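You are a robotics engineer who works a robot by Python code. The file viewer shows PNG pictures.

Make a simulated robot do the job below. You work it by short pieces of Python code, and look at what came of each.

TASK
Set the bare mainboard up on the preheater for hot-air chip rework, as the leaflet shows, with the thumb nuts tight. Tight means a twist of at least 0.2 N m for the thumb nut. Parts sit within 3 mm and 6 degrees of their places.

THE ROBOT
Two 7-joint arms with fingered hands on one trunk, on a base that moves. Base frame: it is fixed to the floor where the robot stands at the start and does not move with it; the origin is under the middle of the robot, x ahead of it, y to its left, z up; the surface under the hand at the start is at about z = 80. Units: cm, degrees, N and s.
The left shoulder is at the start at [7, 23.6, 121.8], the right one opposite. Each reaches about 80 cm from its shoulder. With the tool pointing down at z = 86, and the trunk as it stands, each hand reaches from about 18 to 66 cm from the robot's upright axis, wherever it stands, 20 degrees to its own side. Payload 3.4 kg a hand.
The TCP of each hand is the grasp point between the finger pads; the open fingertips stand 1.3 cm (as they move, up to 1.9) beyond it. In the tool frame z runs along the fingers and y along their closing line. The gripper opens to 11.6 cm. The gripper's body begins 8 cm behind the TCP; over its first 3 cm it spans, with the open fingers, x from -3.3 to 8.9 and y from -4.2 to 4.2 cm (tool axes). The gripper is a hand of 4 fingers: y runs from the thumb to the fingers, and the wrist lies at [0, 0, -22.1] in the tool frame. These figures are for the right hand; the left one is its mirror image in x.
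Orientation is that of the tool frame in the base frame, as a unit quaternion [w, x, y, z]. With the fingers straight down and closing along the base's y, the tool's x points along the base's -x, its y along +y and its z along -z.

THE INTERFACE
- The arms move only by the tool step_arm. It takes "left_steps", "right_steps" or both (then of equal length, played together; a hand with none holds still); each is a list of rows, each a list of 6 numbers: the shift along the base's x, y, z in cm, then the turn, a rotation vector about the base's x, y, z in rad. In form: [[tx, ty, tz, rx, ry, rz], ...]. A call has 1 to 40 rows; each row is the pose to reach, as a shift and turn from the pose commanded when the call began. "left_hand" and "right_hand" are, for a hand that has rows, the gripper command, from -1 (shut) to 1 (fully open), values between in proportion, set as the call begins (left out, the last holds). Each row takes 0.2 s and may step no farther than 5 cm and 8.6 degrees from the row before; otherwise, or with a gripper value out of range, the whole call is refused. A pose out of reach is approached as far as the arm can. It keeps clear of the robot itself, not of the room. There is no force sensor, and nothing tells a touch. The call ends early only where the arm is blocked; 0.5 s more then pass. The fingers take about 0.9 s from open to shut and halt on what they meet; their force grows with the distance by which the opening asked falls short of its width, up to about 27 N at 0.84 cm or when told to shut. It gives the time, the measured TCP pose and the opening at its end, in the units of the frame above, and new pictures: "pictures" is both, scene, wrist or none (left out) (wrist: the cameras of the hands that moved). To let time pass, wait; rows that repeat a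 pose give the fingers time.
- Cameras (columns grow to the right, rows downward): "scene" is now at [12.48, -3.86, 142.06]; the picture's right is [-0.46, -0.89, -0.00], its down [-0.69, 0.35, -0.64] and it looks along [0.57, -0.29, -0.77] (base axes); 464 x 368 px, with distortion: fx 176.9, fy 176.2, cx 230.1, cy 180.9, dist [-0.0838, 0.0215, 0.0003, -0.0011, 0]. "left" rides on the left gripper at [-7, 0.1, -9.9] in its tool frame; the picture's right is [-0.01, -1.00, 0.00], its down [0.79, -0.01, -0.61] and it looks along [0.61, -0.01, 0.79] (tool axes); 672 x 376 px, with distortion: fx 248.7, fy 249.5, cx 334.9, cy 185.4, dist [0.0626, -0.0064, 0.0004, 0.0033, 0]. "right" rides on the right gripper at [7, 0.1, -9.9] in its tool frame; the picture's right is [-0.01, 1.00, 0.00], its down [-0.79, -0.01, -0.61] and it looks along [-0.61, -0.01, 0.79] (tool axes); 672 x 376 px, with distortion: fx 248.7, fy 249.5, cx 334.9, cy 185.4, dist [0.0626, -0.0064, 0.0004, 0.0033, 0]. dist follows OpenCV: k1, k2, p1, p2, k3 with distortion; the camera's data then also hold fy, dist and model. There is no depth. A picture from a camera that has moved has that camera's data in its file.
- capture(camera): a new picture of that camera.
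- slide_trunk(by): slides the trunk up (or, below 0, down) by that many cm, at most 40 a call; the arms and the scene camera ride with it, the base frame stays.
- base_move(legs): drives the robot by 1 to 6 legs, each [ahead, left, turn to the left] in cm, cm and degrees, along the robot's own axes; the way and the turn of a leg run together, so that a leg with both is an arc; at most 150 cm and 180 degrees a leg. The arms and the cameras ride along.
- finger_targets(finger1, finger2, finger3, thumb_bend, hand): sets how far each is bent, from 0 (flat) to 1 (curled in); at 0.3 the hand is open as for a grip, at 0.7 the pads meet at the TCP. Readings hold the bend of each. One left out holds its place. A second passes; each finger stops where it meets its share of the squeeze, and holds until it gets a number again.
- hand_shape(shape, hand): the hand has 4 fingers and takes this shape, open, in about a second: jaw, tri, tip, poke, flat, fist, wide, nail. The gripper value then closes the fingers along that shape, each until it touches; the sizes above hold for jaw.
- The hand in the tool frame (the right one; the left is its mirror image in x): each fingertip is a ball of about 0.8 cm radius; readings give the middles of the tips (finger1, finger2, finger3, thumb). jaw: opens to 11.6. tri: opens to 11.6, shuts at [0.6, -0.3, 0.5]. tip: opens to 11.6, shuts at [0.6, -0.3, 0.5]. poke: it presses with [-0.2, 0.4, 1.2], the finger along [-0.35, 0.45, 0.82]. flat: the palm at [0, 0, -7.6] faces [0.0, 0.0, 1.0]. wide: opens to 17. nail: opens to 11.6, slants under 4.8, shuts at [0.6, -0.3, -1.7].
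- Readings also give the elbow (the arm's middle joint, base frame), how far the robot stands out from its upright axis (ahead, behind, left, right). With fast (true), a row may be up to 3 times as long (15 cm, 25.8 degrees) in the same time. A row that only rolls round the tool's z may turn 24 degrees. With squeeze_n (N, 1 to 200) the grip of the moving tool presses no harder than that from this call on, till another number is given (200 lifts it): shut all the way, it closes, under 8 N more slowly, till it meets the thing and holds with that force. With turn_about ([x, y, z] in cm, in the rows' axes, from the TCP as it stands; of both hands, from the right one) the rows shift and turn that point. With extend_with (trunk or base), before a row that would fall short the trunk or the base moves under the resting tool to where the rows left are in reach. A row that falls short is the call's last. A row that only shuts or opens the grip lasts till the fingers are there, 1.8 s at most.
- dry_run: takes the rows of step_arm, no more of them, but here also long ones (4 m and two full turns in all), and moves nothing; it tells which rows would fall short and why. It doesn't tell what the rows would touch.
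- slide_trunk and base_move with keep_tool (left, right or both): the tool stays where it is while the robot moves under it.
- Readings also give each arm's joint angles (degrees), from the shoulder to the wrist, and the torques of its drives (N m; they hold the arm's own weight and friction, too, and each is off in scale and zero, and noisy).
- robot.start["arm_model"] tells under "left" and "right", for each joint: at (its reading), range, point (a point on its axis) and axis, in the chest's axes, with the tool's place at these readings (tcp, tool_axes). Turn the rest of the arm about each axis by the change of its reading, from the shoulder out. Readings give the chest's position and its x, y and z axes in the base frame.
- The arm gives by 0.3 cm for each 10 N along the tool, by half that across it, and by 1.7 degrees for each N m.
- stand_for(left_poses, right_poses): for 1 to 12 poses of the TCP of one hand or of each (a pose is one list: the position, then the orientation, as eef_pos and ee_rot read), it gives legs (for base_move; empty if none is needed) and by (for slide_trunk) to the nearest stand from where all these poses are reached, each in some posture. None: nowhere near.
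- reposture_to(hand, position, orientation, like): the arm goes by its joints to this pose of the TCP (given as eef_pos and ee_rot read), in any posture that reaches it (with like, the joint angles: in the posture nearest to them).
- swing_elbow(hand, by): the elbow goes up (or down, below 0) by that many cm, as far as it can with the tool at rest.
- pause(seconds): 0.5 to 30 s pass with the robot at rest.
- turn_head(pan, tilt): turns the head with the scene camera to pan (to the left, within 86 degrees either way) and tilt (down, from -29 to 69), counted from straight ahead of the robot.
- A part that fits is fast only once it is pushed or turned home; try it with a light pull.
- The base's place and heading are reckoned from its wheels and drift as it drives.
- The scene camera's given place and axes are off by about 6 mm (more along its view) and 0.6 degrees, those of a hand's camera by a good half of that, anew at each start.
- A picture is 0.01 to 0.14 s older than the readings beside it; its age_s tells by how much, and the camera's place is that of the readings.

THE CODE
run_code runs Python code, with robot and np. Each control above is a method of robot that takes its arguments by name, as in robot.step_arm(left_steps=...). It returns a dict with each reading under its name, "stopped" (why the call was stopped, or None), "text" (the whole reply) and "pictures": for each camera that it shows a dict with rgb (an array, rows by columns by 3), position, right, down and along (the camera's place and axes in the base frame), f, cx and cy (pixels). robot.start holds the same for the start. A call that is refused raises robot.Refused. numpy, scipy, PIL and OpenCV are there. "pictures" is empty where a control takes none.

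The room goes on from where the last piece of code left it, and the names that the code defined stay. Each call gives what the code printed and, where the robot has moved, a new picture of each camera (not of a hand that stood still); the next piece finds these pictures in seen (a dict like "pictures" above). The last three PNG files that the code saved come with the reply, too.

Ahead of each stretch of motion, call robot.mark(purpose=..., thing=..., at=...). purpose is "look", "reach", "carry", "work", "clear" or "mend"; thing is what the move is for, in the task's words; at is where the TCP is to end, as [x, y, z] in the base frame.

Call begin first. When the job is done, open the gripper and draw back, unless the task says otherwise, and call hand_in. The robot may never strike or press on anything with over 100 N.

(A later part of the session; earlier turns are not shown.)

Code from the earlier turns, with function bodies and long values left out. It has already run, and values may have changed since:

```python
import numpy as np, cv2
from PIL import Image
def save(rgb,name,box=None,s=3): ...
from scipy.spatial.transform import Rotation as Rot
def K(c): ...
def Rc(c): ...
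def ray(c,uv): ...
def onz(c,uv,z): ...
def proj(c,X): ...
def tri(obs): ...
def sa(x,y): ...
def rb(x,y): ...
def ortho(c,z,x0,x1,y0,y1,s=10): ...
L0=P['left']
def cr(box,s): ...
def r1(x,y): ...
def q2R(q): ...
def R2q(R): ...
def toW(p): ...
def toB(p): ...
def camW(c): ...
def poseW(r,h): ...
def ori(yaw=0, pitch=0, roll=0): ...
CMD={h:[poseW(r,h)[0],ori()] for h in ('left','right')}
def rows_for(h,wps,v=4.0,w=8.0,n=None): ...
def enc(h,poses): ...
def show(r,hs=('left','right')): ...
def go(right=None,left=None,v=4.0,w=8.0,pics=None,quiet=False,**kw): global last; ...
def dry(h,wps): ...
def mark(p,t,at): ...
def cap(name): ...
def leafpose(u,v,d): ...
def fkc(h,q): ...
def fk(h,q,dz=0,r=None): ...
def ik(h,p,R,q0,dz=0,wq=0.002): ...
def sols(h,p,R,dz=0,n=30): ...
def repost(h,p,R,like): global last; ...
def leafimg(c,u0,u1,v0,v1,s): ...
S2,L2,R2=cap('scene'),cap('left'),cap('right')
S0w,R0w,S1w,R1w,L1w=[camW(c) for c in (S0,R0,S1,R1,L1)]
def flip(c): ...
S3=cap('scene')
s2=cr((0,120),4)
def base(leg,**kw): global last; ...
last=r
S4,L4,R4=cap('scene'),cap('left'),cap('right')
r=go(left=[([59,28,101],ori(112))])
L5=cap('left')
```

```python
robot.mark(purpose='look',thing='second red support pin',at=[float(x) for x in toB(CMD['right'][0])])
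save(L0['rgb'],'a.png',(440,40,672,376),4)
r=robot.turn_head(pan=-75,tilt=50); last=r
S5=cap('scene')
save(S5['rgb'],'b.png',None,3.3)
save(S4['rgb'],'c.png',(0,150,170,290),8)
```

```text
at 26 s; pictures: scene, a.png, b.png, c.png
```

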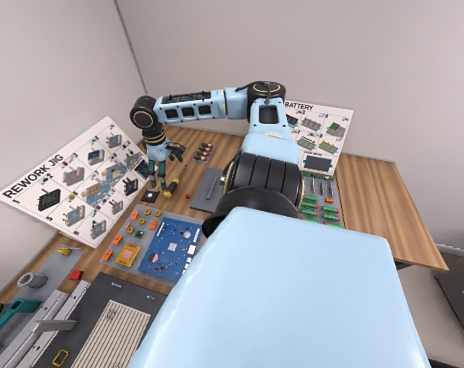

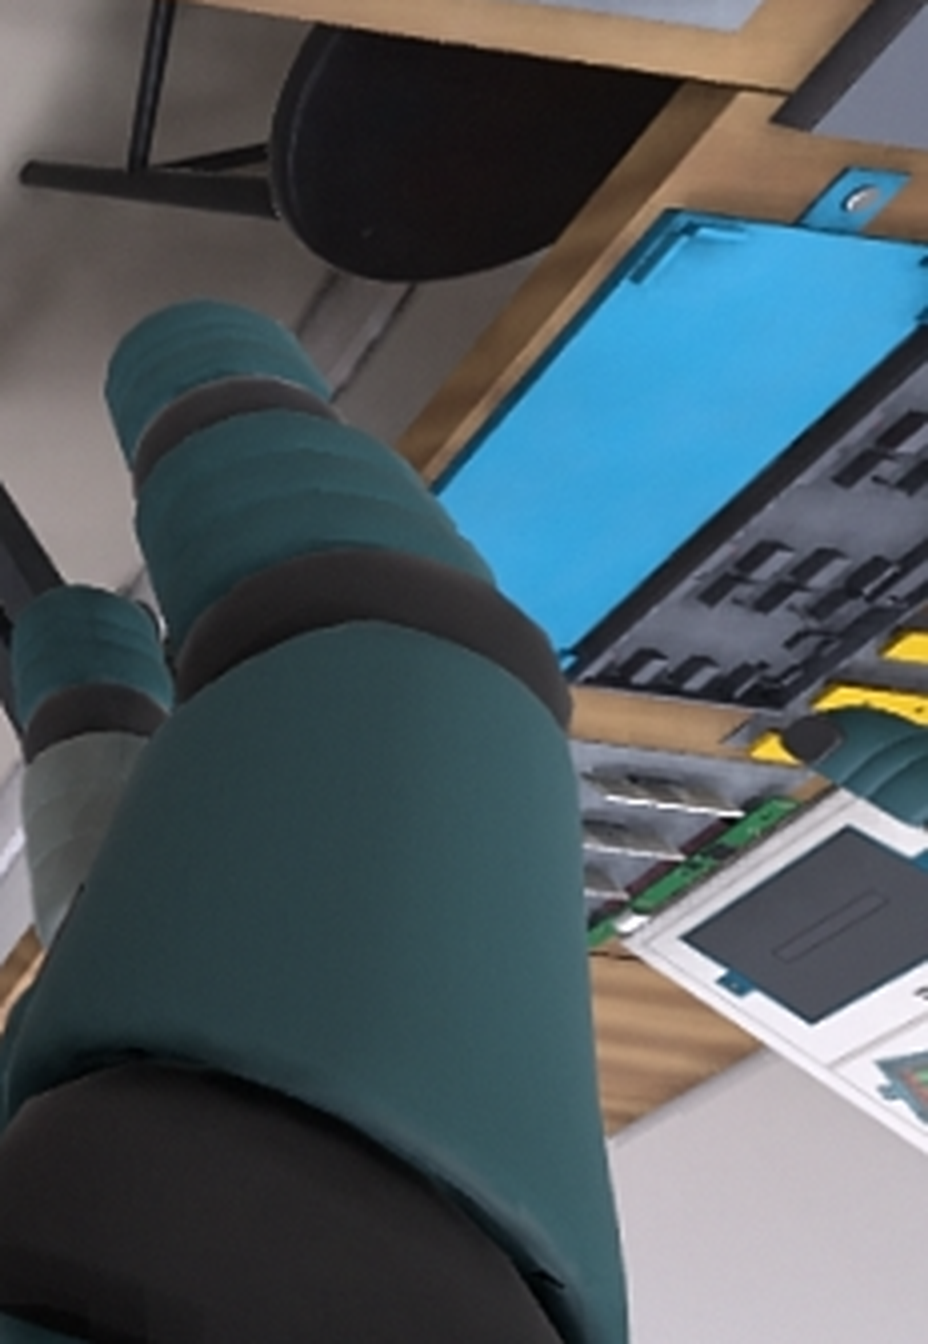

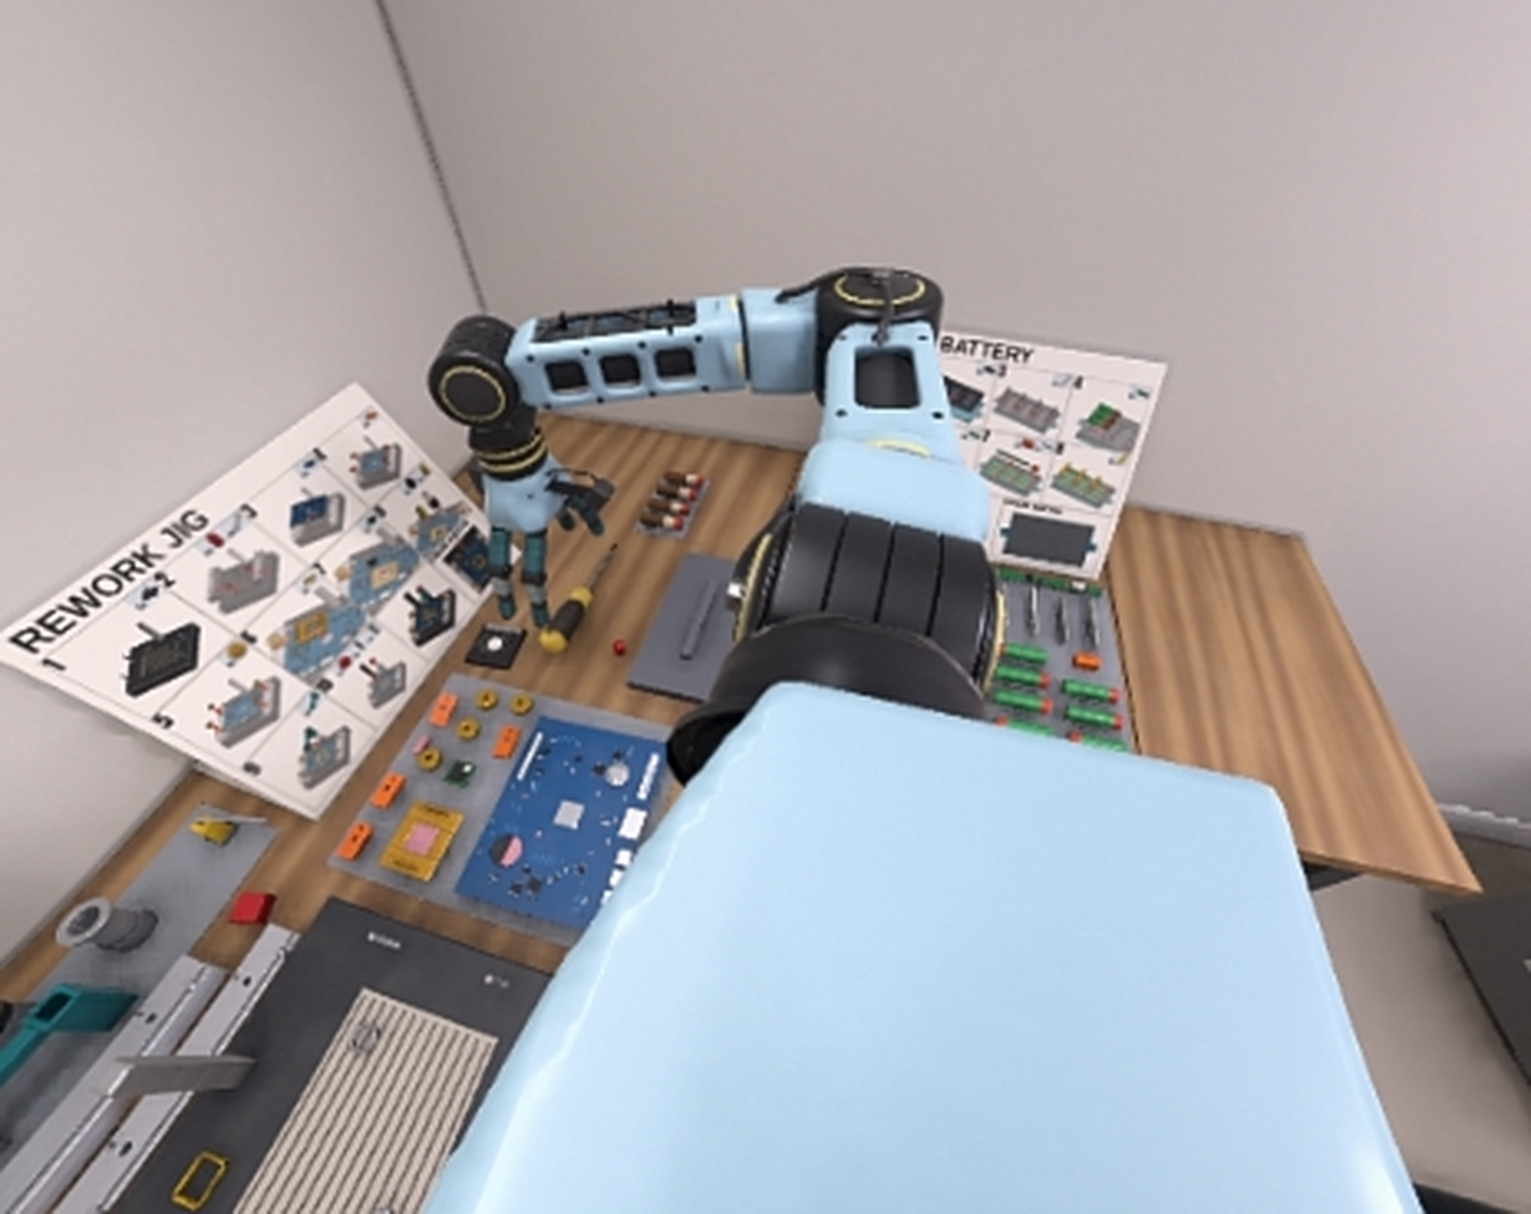

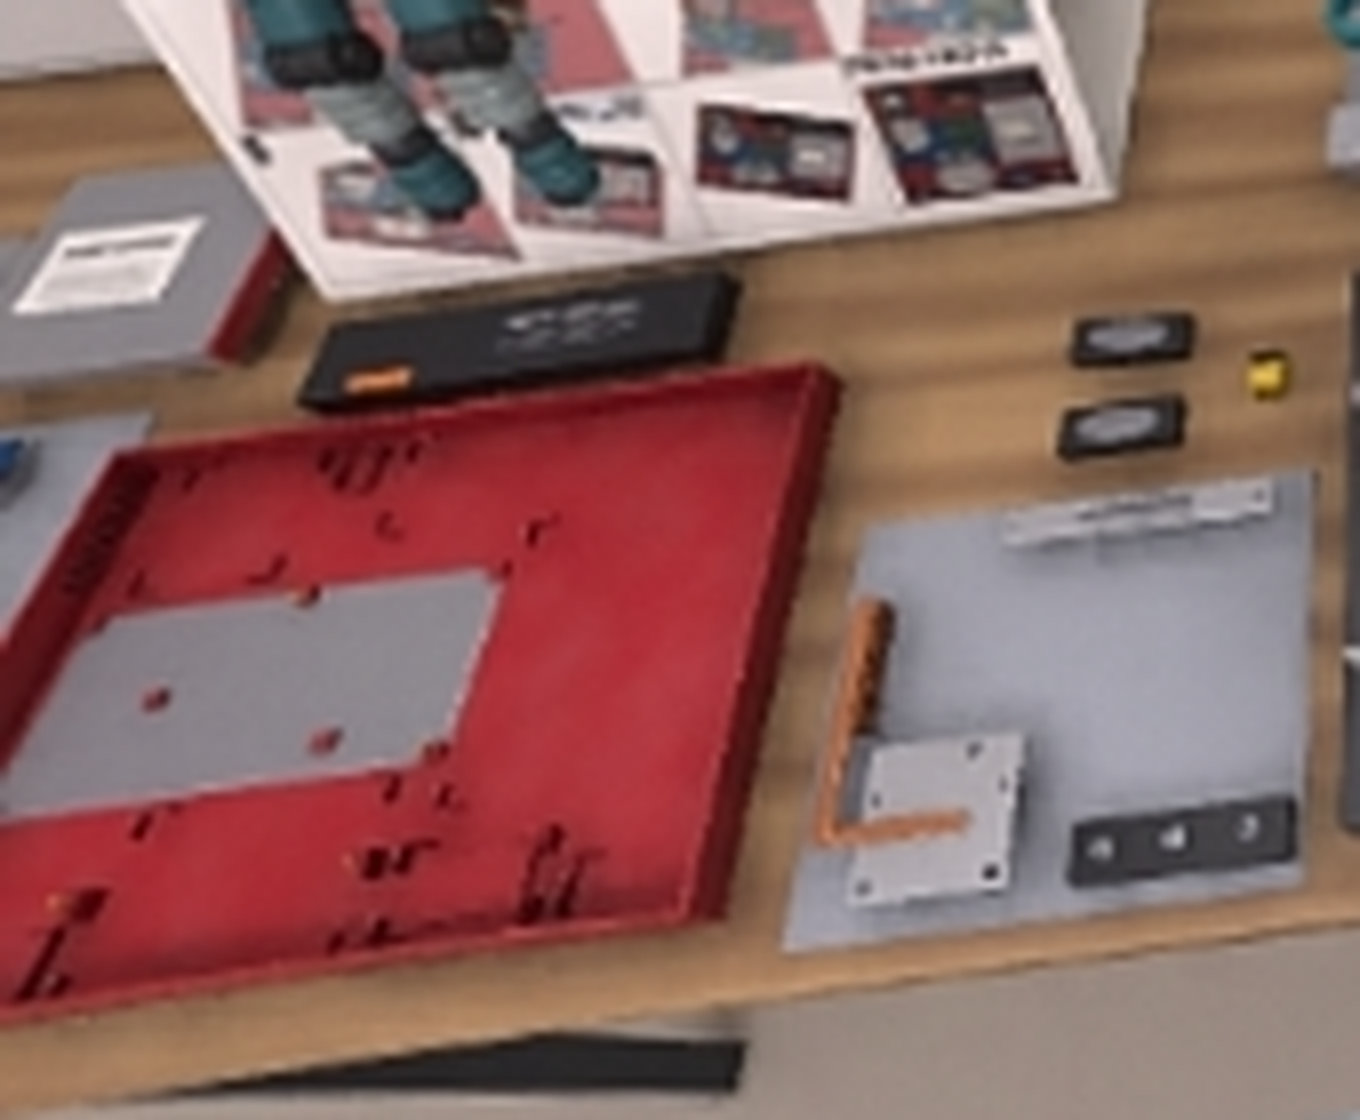

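```python
def redmap(c):
    a=cv2.GaussianBlur(c['rgb'].astype(np.float32),(0,0),0.6)+4
    s=np.clip((np.log(a[...,0]/a[...,1])-0.45)/0.6,0,1)*np.clip((a[...,2]/a[...,1]-0.65)/0.25,0,1)
    g=cv2.cvtColor(c['rgb'],cv2.COLOR_RGB2GRAY).astype(np.float32)*0.6
    o=np.stack([g+s*255,g*(1-s),g*(1-s)],-1); return np.clip(o,0,255).astype(np.uint8)
A=np.concatenate([np.concatenate([redmap(R4),redmap(L4)],1),np.concatenate([redmap(L5),redmap(R0w)],1),np.concatenate([redmap(L1w),redmap(R1w)],1)],0)
save(A,'a.png',None,1.3)
save(flip(R4),'b.png',(0,130,330,376),4.5)
save(S3['rgb'],'c.png',(125,115,225,200),12)
```

```text
at 26 s; pictures: a.png, b.png, c.png
```

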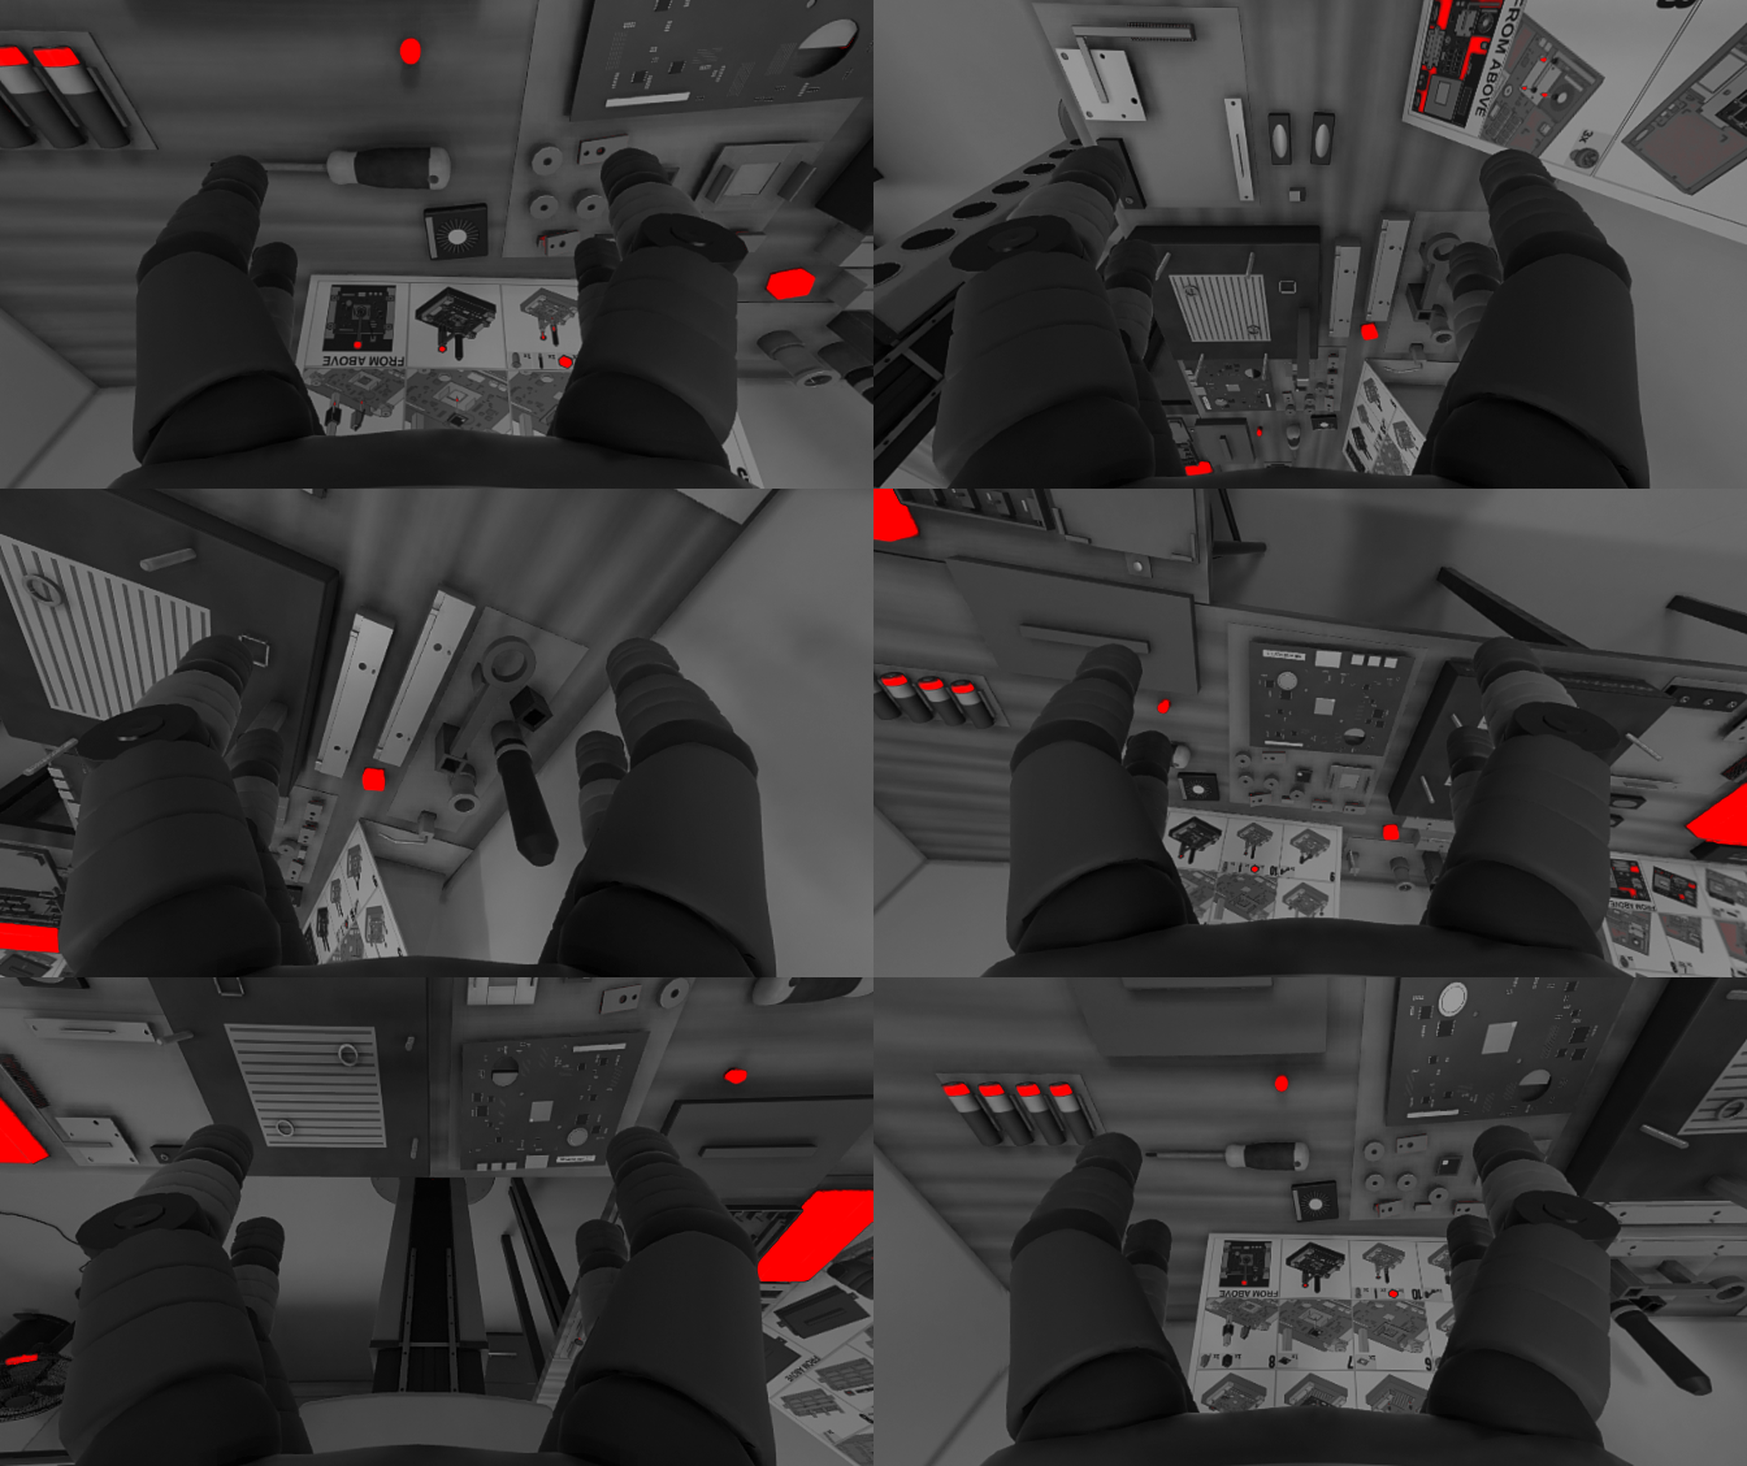

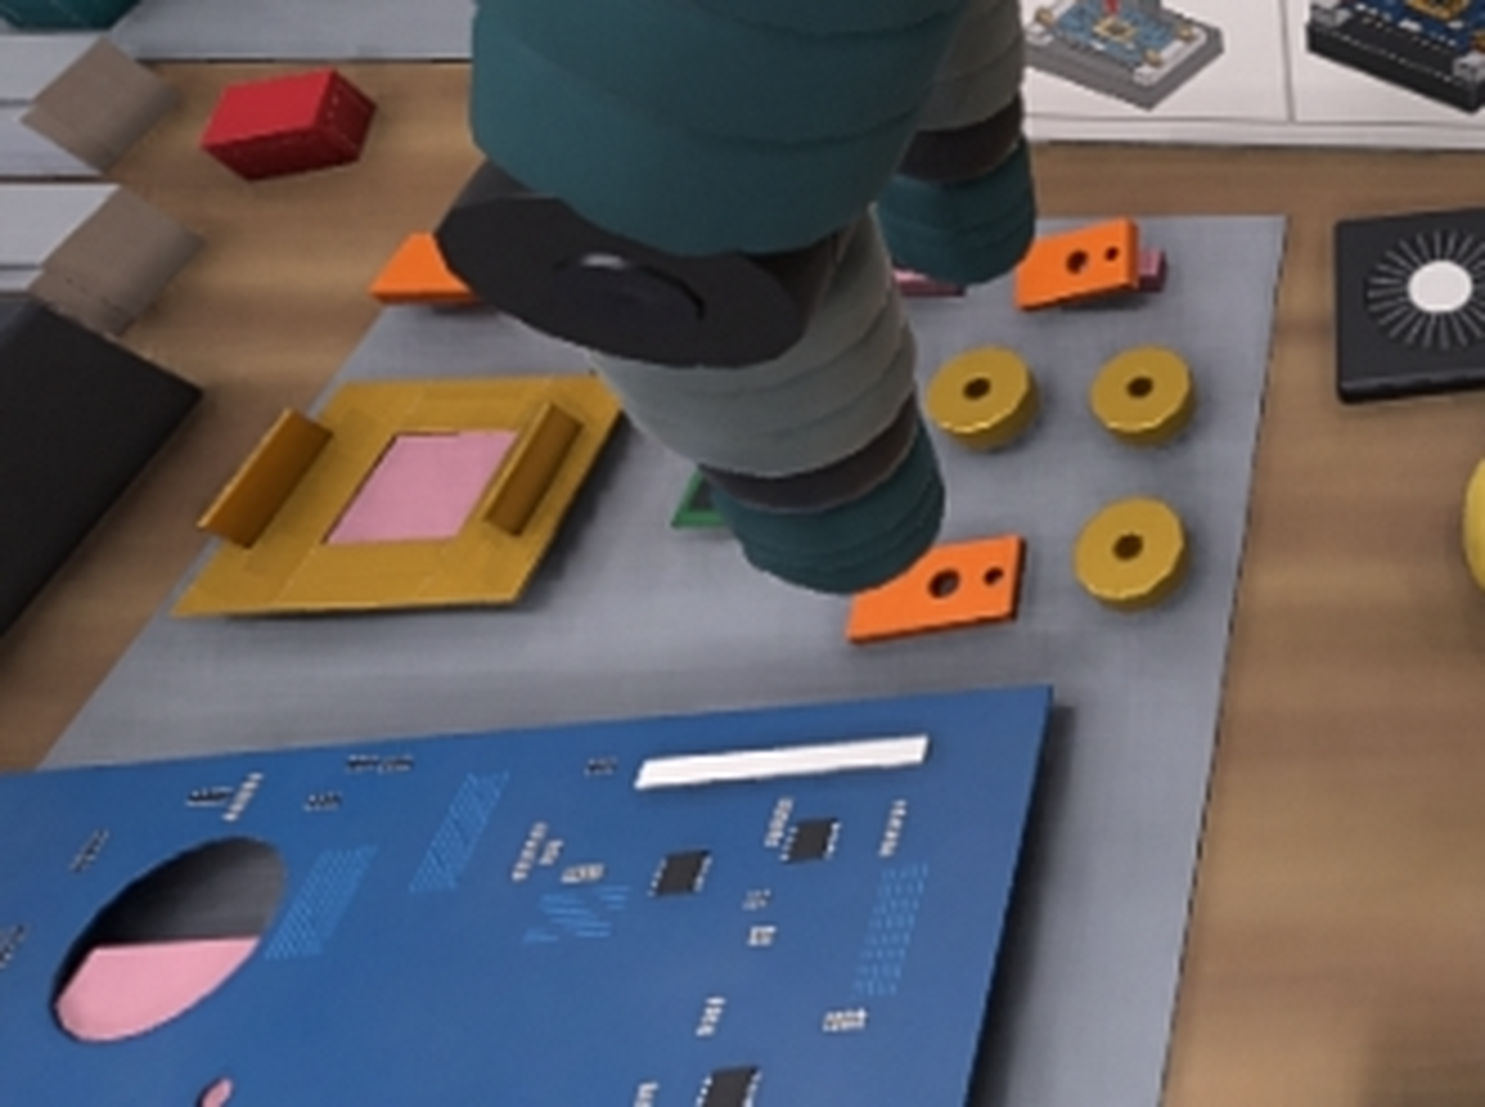

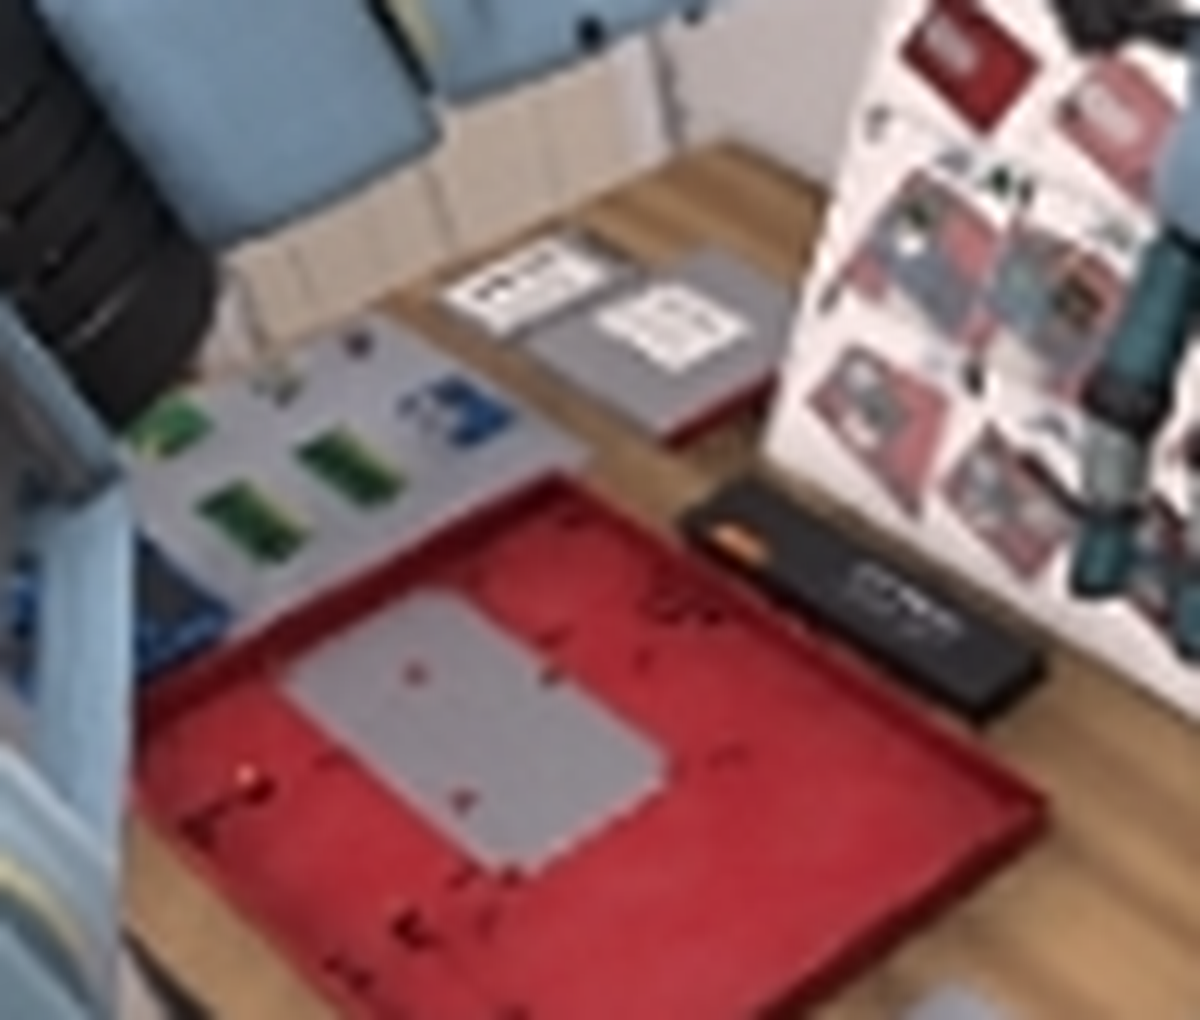

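```python
print(onz(S3,(154.2,143.2),81))
r=robot.turn_head(pan=62,tilt=38); last=r
def capn(name,n=6):
    cs=[cap(name) for i in range(n)]; c=cs[0]; c['rgb']=np.clip(np.mean([x['rgb'] for x in cs],0)+.5,0,255).astype(np.uint8)
    c['sd']=np.std([x['rgb'].astype(float) for x in cs[1:]],0).mean(); return c
S6=capn('scene'); print(S6['sd'],robot.capture(camera='scene')['clock'])
save(S6['rgb'],'a.png',(130,100,330,260),7)
```

```text
[[ 50.9  106.61  81.  ]]
Traceback (most recent call last):
  File "code23", line 7, in <module>
    S6=capn('scene'); print(S6['sd'],robot.capture(camera='scene')['clock'])
                                     ~~~~~~~~~~~~~~~~~~~~~~~~~~~~~^^^^^^^^^
KeyError: 'clock'
at 28 s; pictures: scene
```

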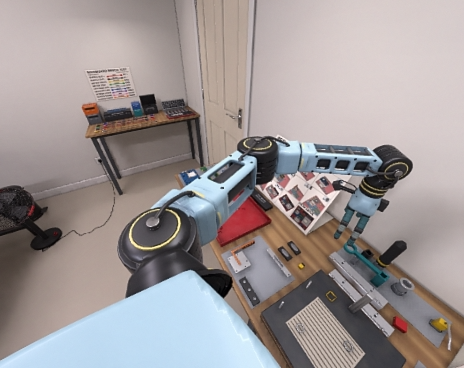

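```python
print(S6['sd'])
for k in range(3): print(S3['rgb'][141:147,151:158,k])
u=proj(S4,[37.4,-36,81])[0].round().astype(int); print(u)
for k in range(3): print(S4['rgb'][u[1]-3:u[1]+4,u[0]-3:u[0]+4,k])
save(S6['rgb'],'a.png',(150,130,330,290),7)
```

```text
0.6404496314892708
[[164 160 150 139 142 147 134]
 [140 138 126 116 116 141 145]
 [136 138 114  71  74 129 141]
 [139 137 128  90  96 136 139]
 [136 135 136 137 138 139 139]
 [138 139 140 143 143 143 141]]
[[146 141 132 123 127 131 115]
 [125 123 112 104 107 134 135]
 [125 128 103  61  67 124 136]
 [133 131 121  82  90 133 136]
 [132 131 131 133 133 137 137]
 [135 136 136 140 140 140 140]]
[[134 130 123 117 123 126 106]
 [116 117 109 104 109 136 134]
 [125 130 107  66  74 131 141]
 [138 138 128  90  98 141 144]
 [139 139 140 141 141 145 145]
 [142 145 145 148 148 149 148]]
[333 199]
[[118 122 124 132 138 144 147]
 [110 101 132 170 158 145 146]
 [ 89  80 118 182 161 138 141]
 [ 92  76  86 100 122 134 129]
 [110  85  81 102 120 121 119]
 [114 110 109 111 107 110 111]
 [110 110 111 112 109 111 113]]
[[ 84  74  55  52  64  88 105]
 [ 70  39  41  62  60  75  99]
 [ 43  11  22  73  64  69  95]
 [ 46  12   6  17  50  81  90]
 [ 70  34  24  47  74  83  85]
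 [ 80  72  70  75  74  79  81]
 [ 80  79  80  82  79  82  85]]
[[61 55 42 42 50 67 78]
 [51 27 37 60 54 59 75]
 [27  3 21 73 58 54 73]
 [31  5  3 12 39 63 67]
 [54 23 15 36 57 62 63]
 [62 57 54 57 54 57 59]
 [60 60 61 62 58 60 63]]
at 28 s; pictures: a.png
```

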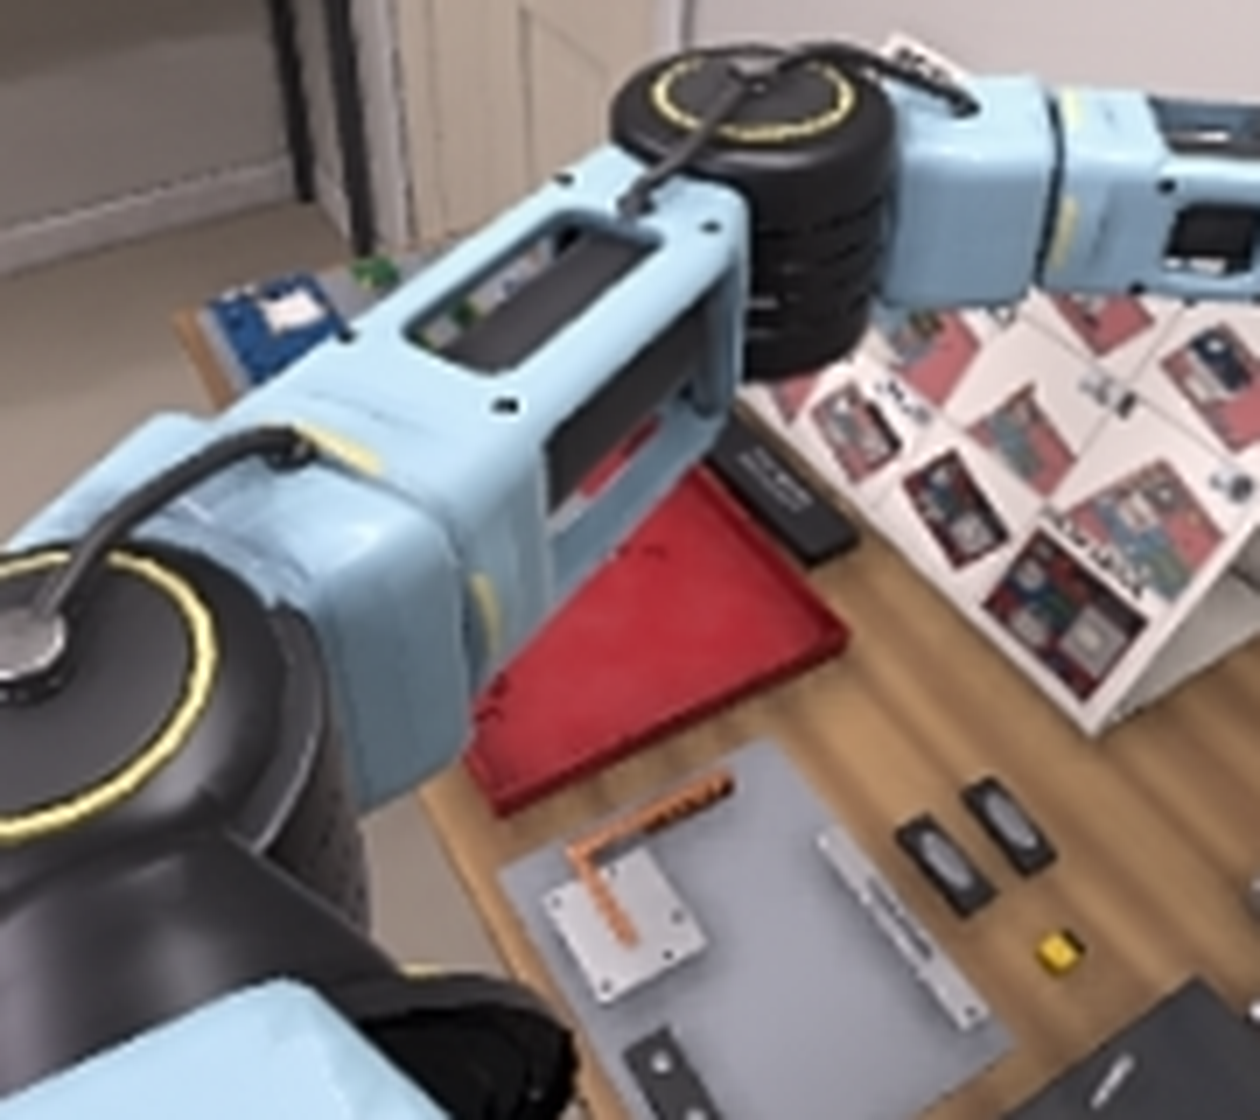

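```python
save(S4['rgb'],'a.png',(320,100,464,280),7)
save(S5['rgb'],'b.png',(130,110,250,230),9)
def ortho2(c,z,x0,x1,y0,y1,s=10):
    xs=np.arange(x1,x0,-1/s); ys=np.arange(y1,y0,-1/s)
    X,Y=np.meshgrid(xs,ys,indexing='ij'); Pp=np.c_[X.ravel(),Y.ravel(),np.full(X.size,z)]
    q=(Pp-c['position'])@Rc(c); ok=(q[:,2]>0)&(np.hypot(q[:,0],q[:,1])<1.9*q[:,2])
    uv=proj(c,Pp); uv[~ok]=-10
    uv=uv.reshape(*X.shape,2).astype(np.float32)
    return cv2.remap(c['rgb'],uv[...,0],uv[...,1],cv2.INTER_CUBIC)
A=[ortho2(c,80,-45,90,-110,-20,5) for c in (S0w,S1w,S4,S5,R0w,R1w,L1w,camW(L0))]
Image.fromarray(np.concatenate([np.concatenate(A[:4],1),np.concatenate(A[4:],1)],0)).save('c.png')
```

```text
at 28 s; pictures: a.png, b.png, c.png
```

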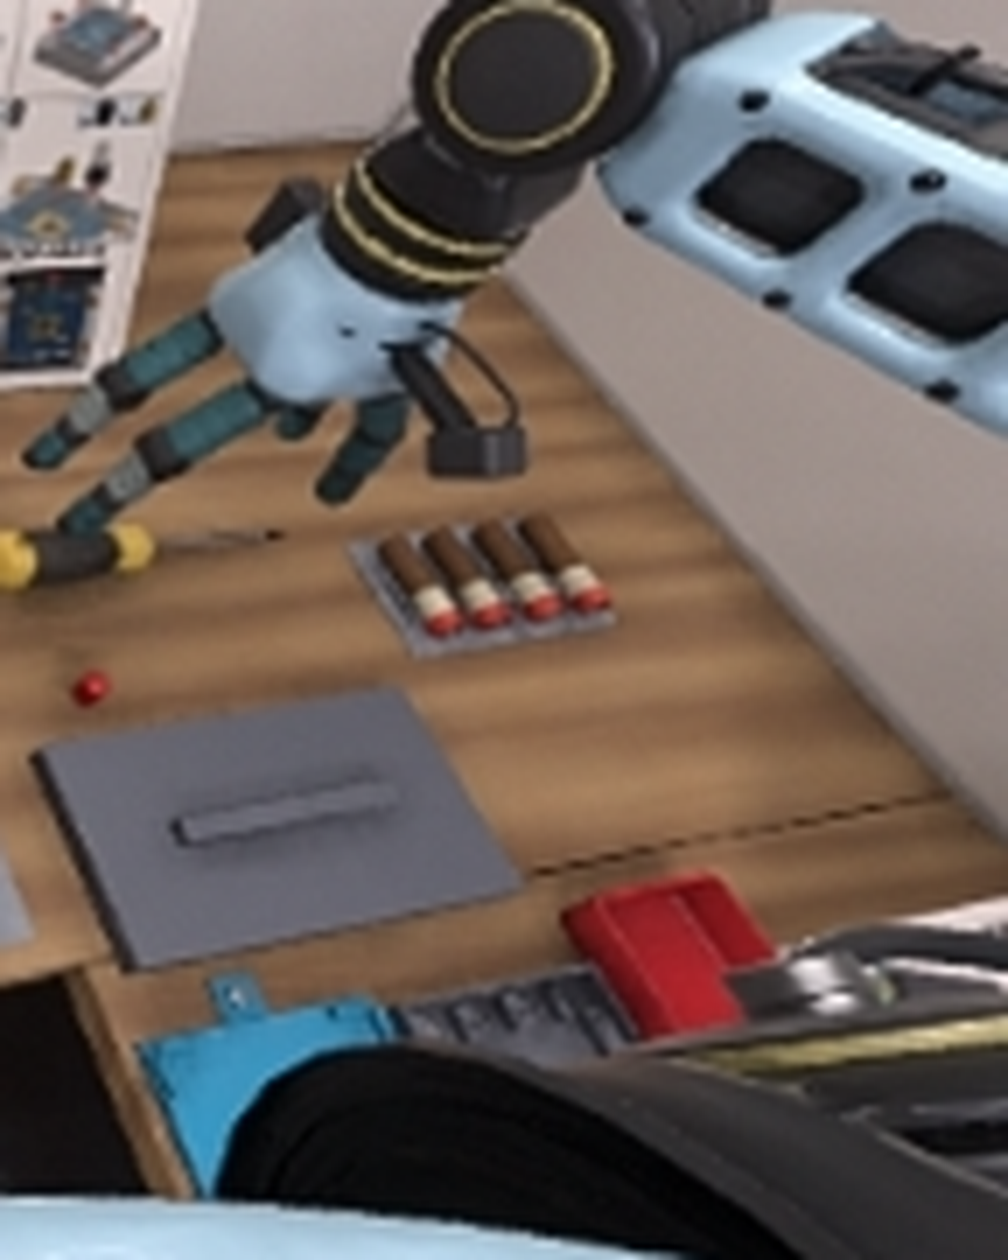

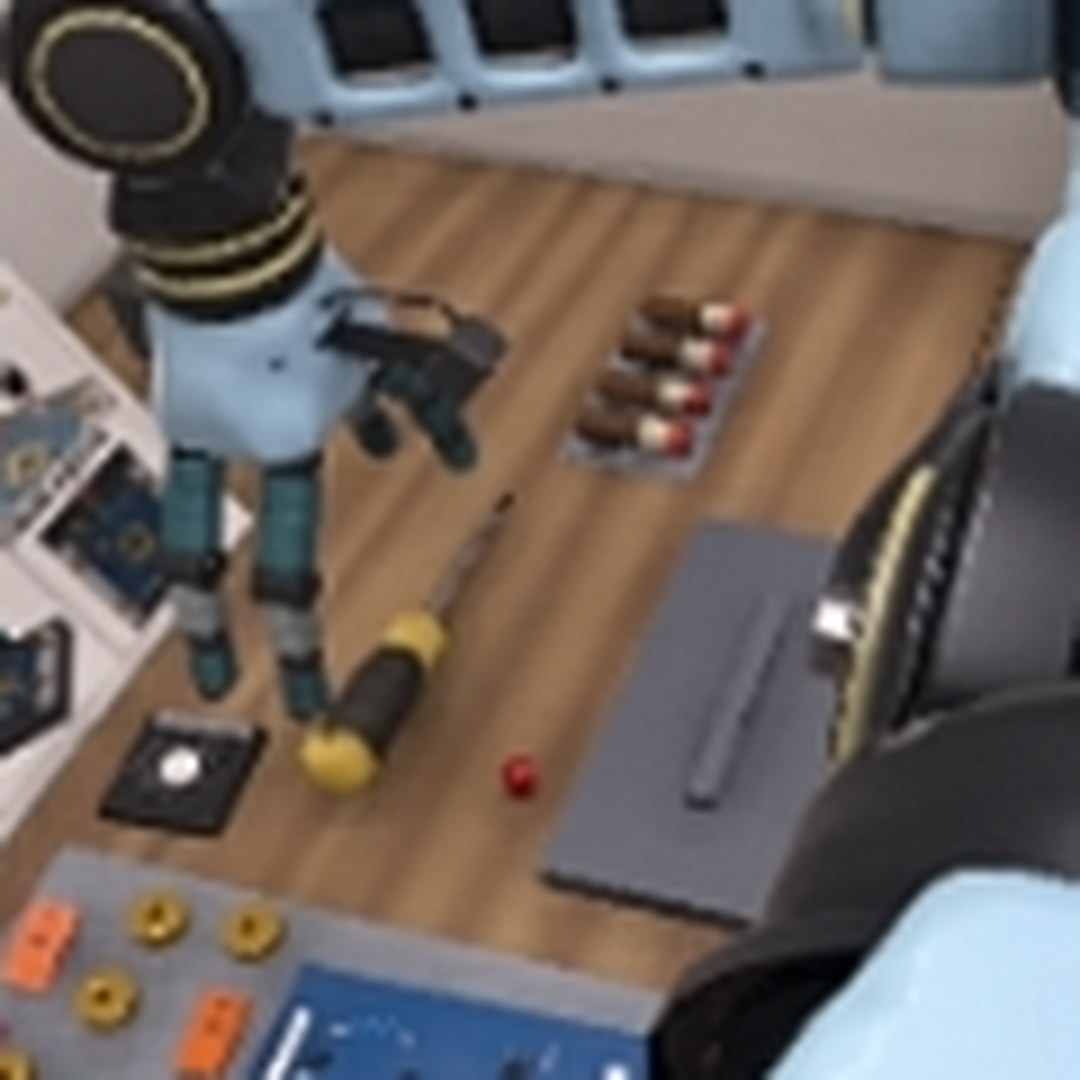

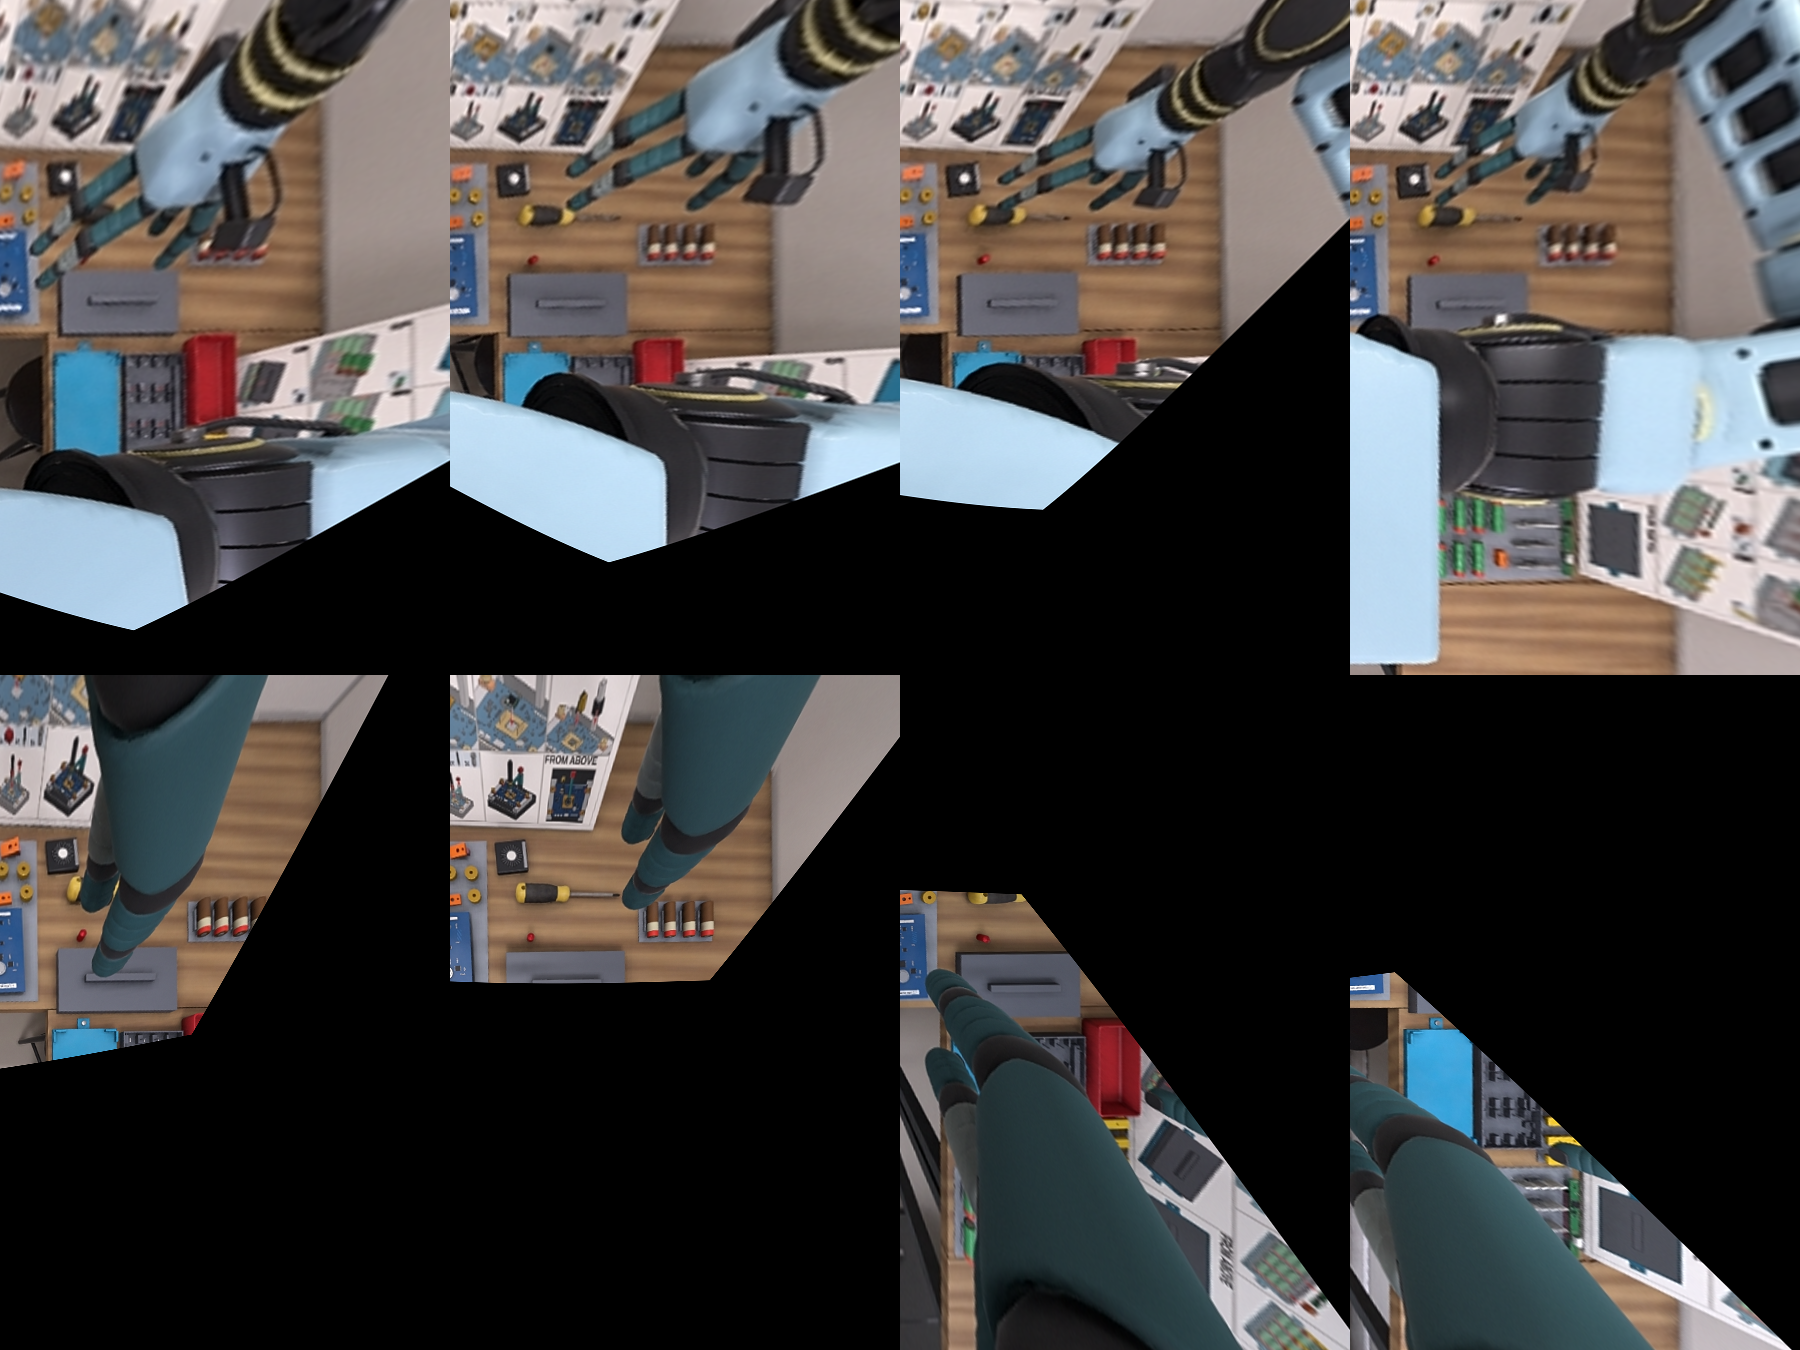

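```python
mark('reach','red support pin',[37.4,-36,81.2])
r=robot.turn_head(pan=-10,tilt=58); last=r
r=robot.hand_shape(shape='tip',hand='right'); last=r
print(r['right_fingertips'],r['right_bend'],r['right_gripper_width'])
S7=capn('scene'); R7=capn('right',3)
save(S7['rgb'],'a.png',(290,80,464,230),7)
```

```text
[[1.94, 6.58, 0.56], [-1.85, 6.56, 0.46], [-1.86, -6.62, 0.48], [1.86, -6.57, 0.48]] [0.3, 0.3, 0.3, 0.3] 11.61
at 31 s; pictures: scene, a.png
```

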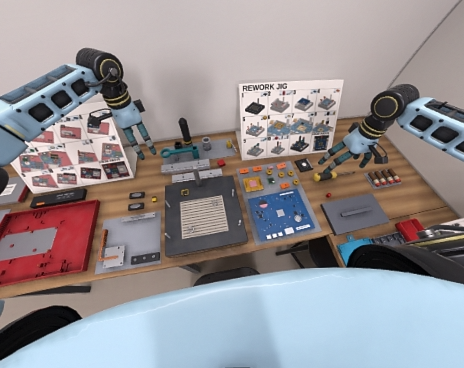

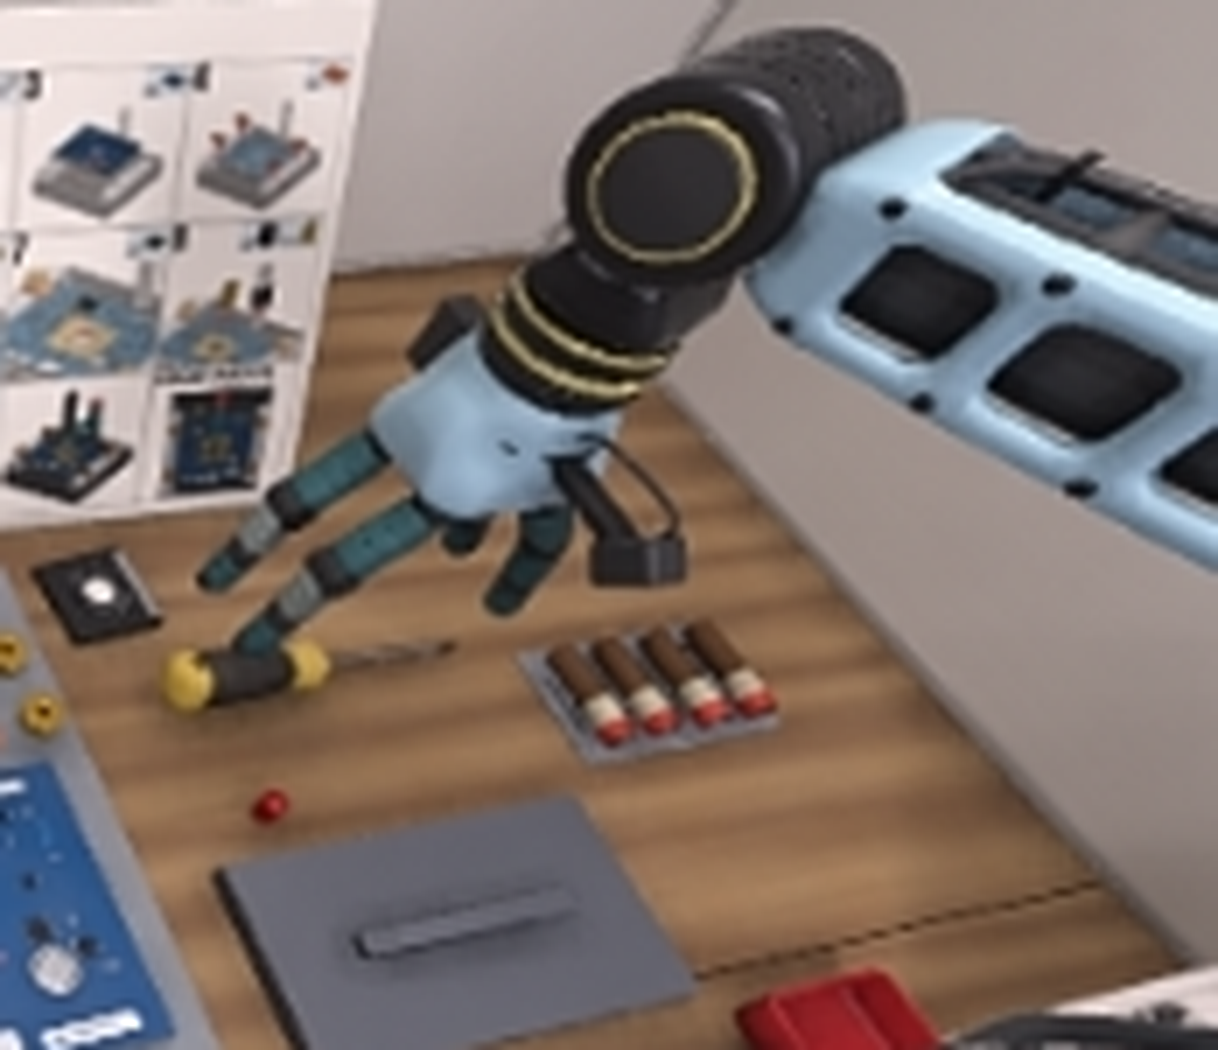

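```python
def gv(w): return float(np.clip(w/11.6*2-1,-1,1))
dry('right',[([37.4,-34,87],ori(75))])
r=go(right=[([37.4,-34,87],ori(75))],right_hand=gv(3.4))
print(r['right_fingertips'])
R8=capn('right',3); S8=capn('scene',3)
save(flip(R8),'a.png',None,2.4)
save(S8['rgb'],'b.png',(290,120,400,230),9)
```

```text
every row is in reach
right fingertips at the last pose, as now bent (base frame): [[45.0, -49.3, 86.7], [46.6, -45.8, 86.7], [58.6, -51.2, 86.7], [57.1, -54.6, 86.7]]
right pos [ 37.42 -33.63  87.28] err [0.02 0.37 0.28] rot err [0.09 0.08 0.02] w 3.39 bend [0.58, 0.58, 0.58, 0.58] J [-3.0, 95.3, -23.2, 114.2, 83.8, -63.8, -140.6]
[[1.98, 2.55, 0.44], [-1.86, 2.59, 0.54], [-1.9, -2.6, 0.53], [1.99, -2.54, 0.37]]
at 34 s; pictures: scene, right, a.png, b.png
```

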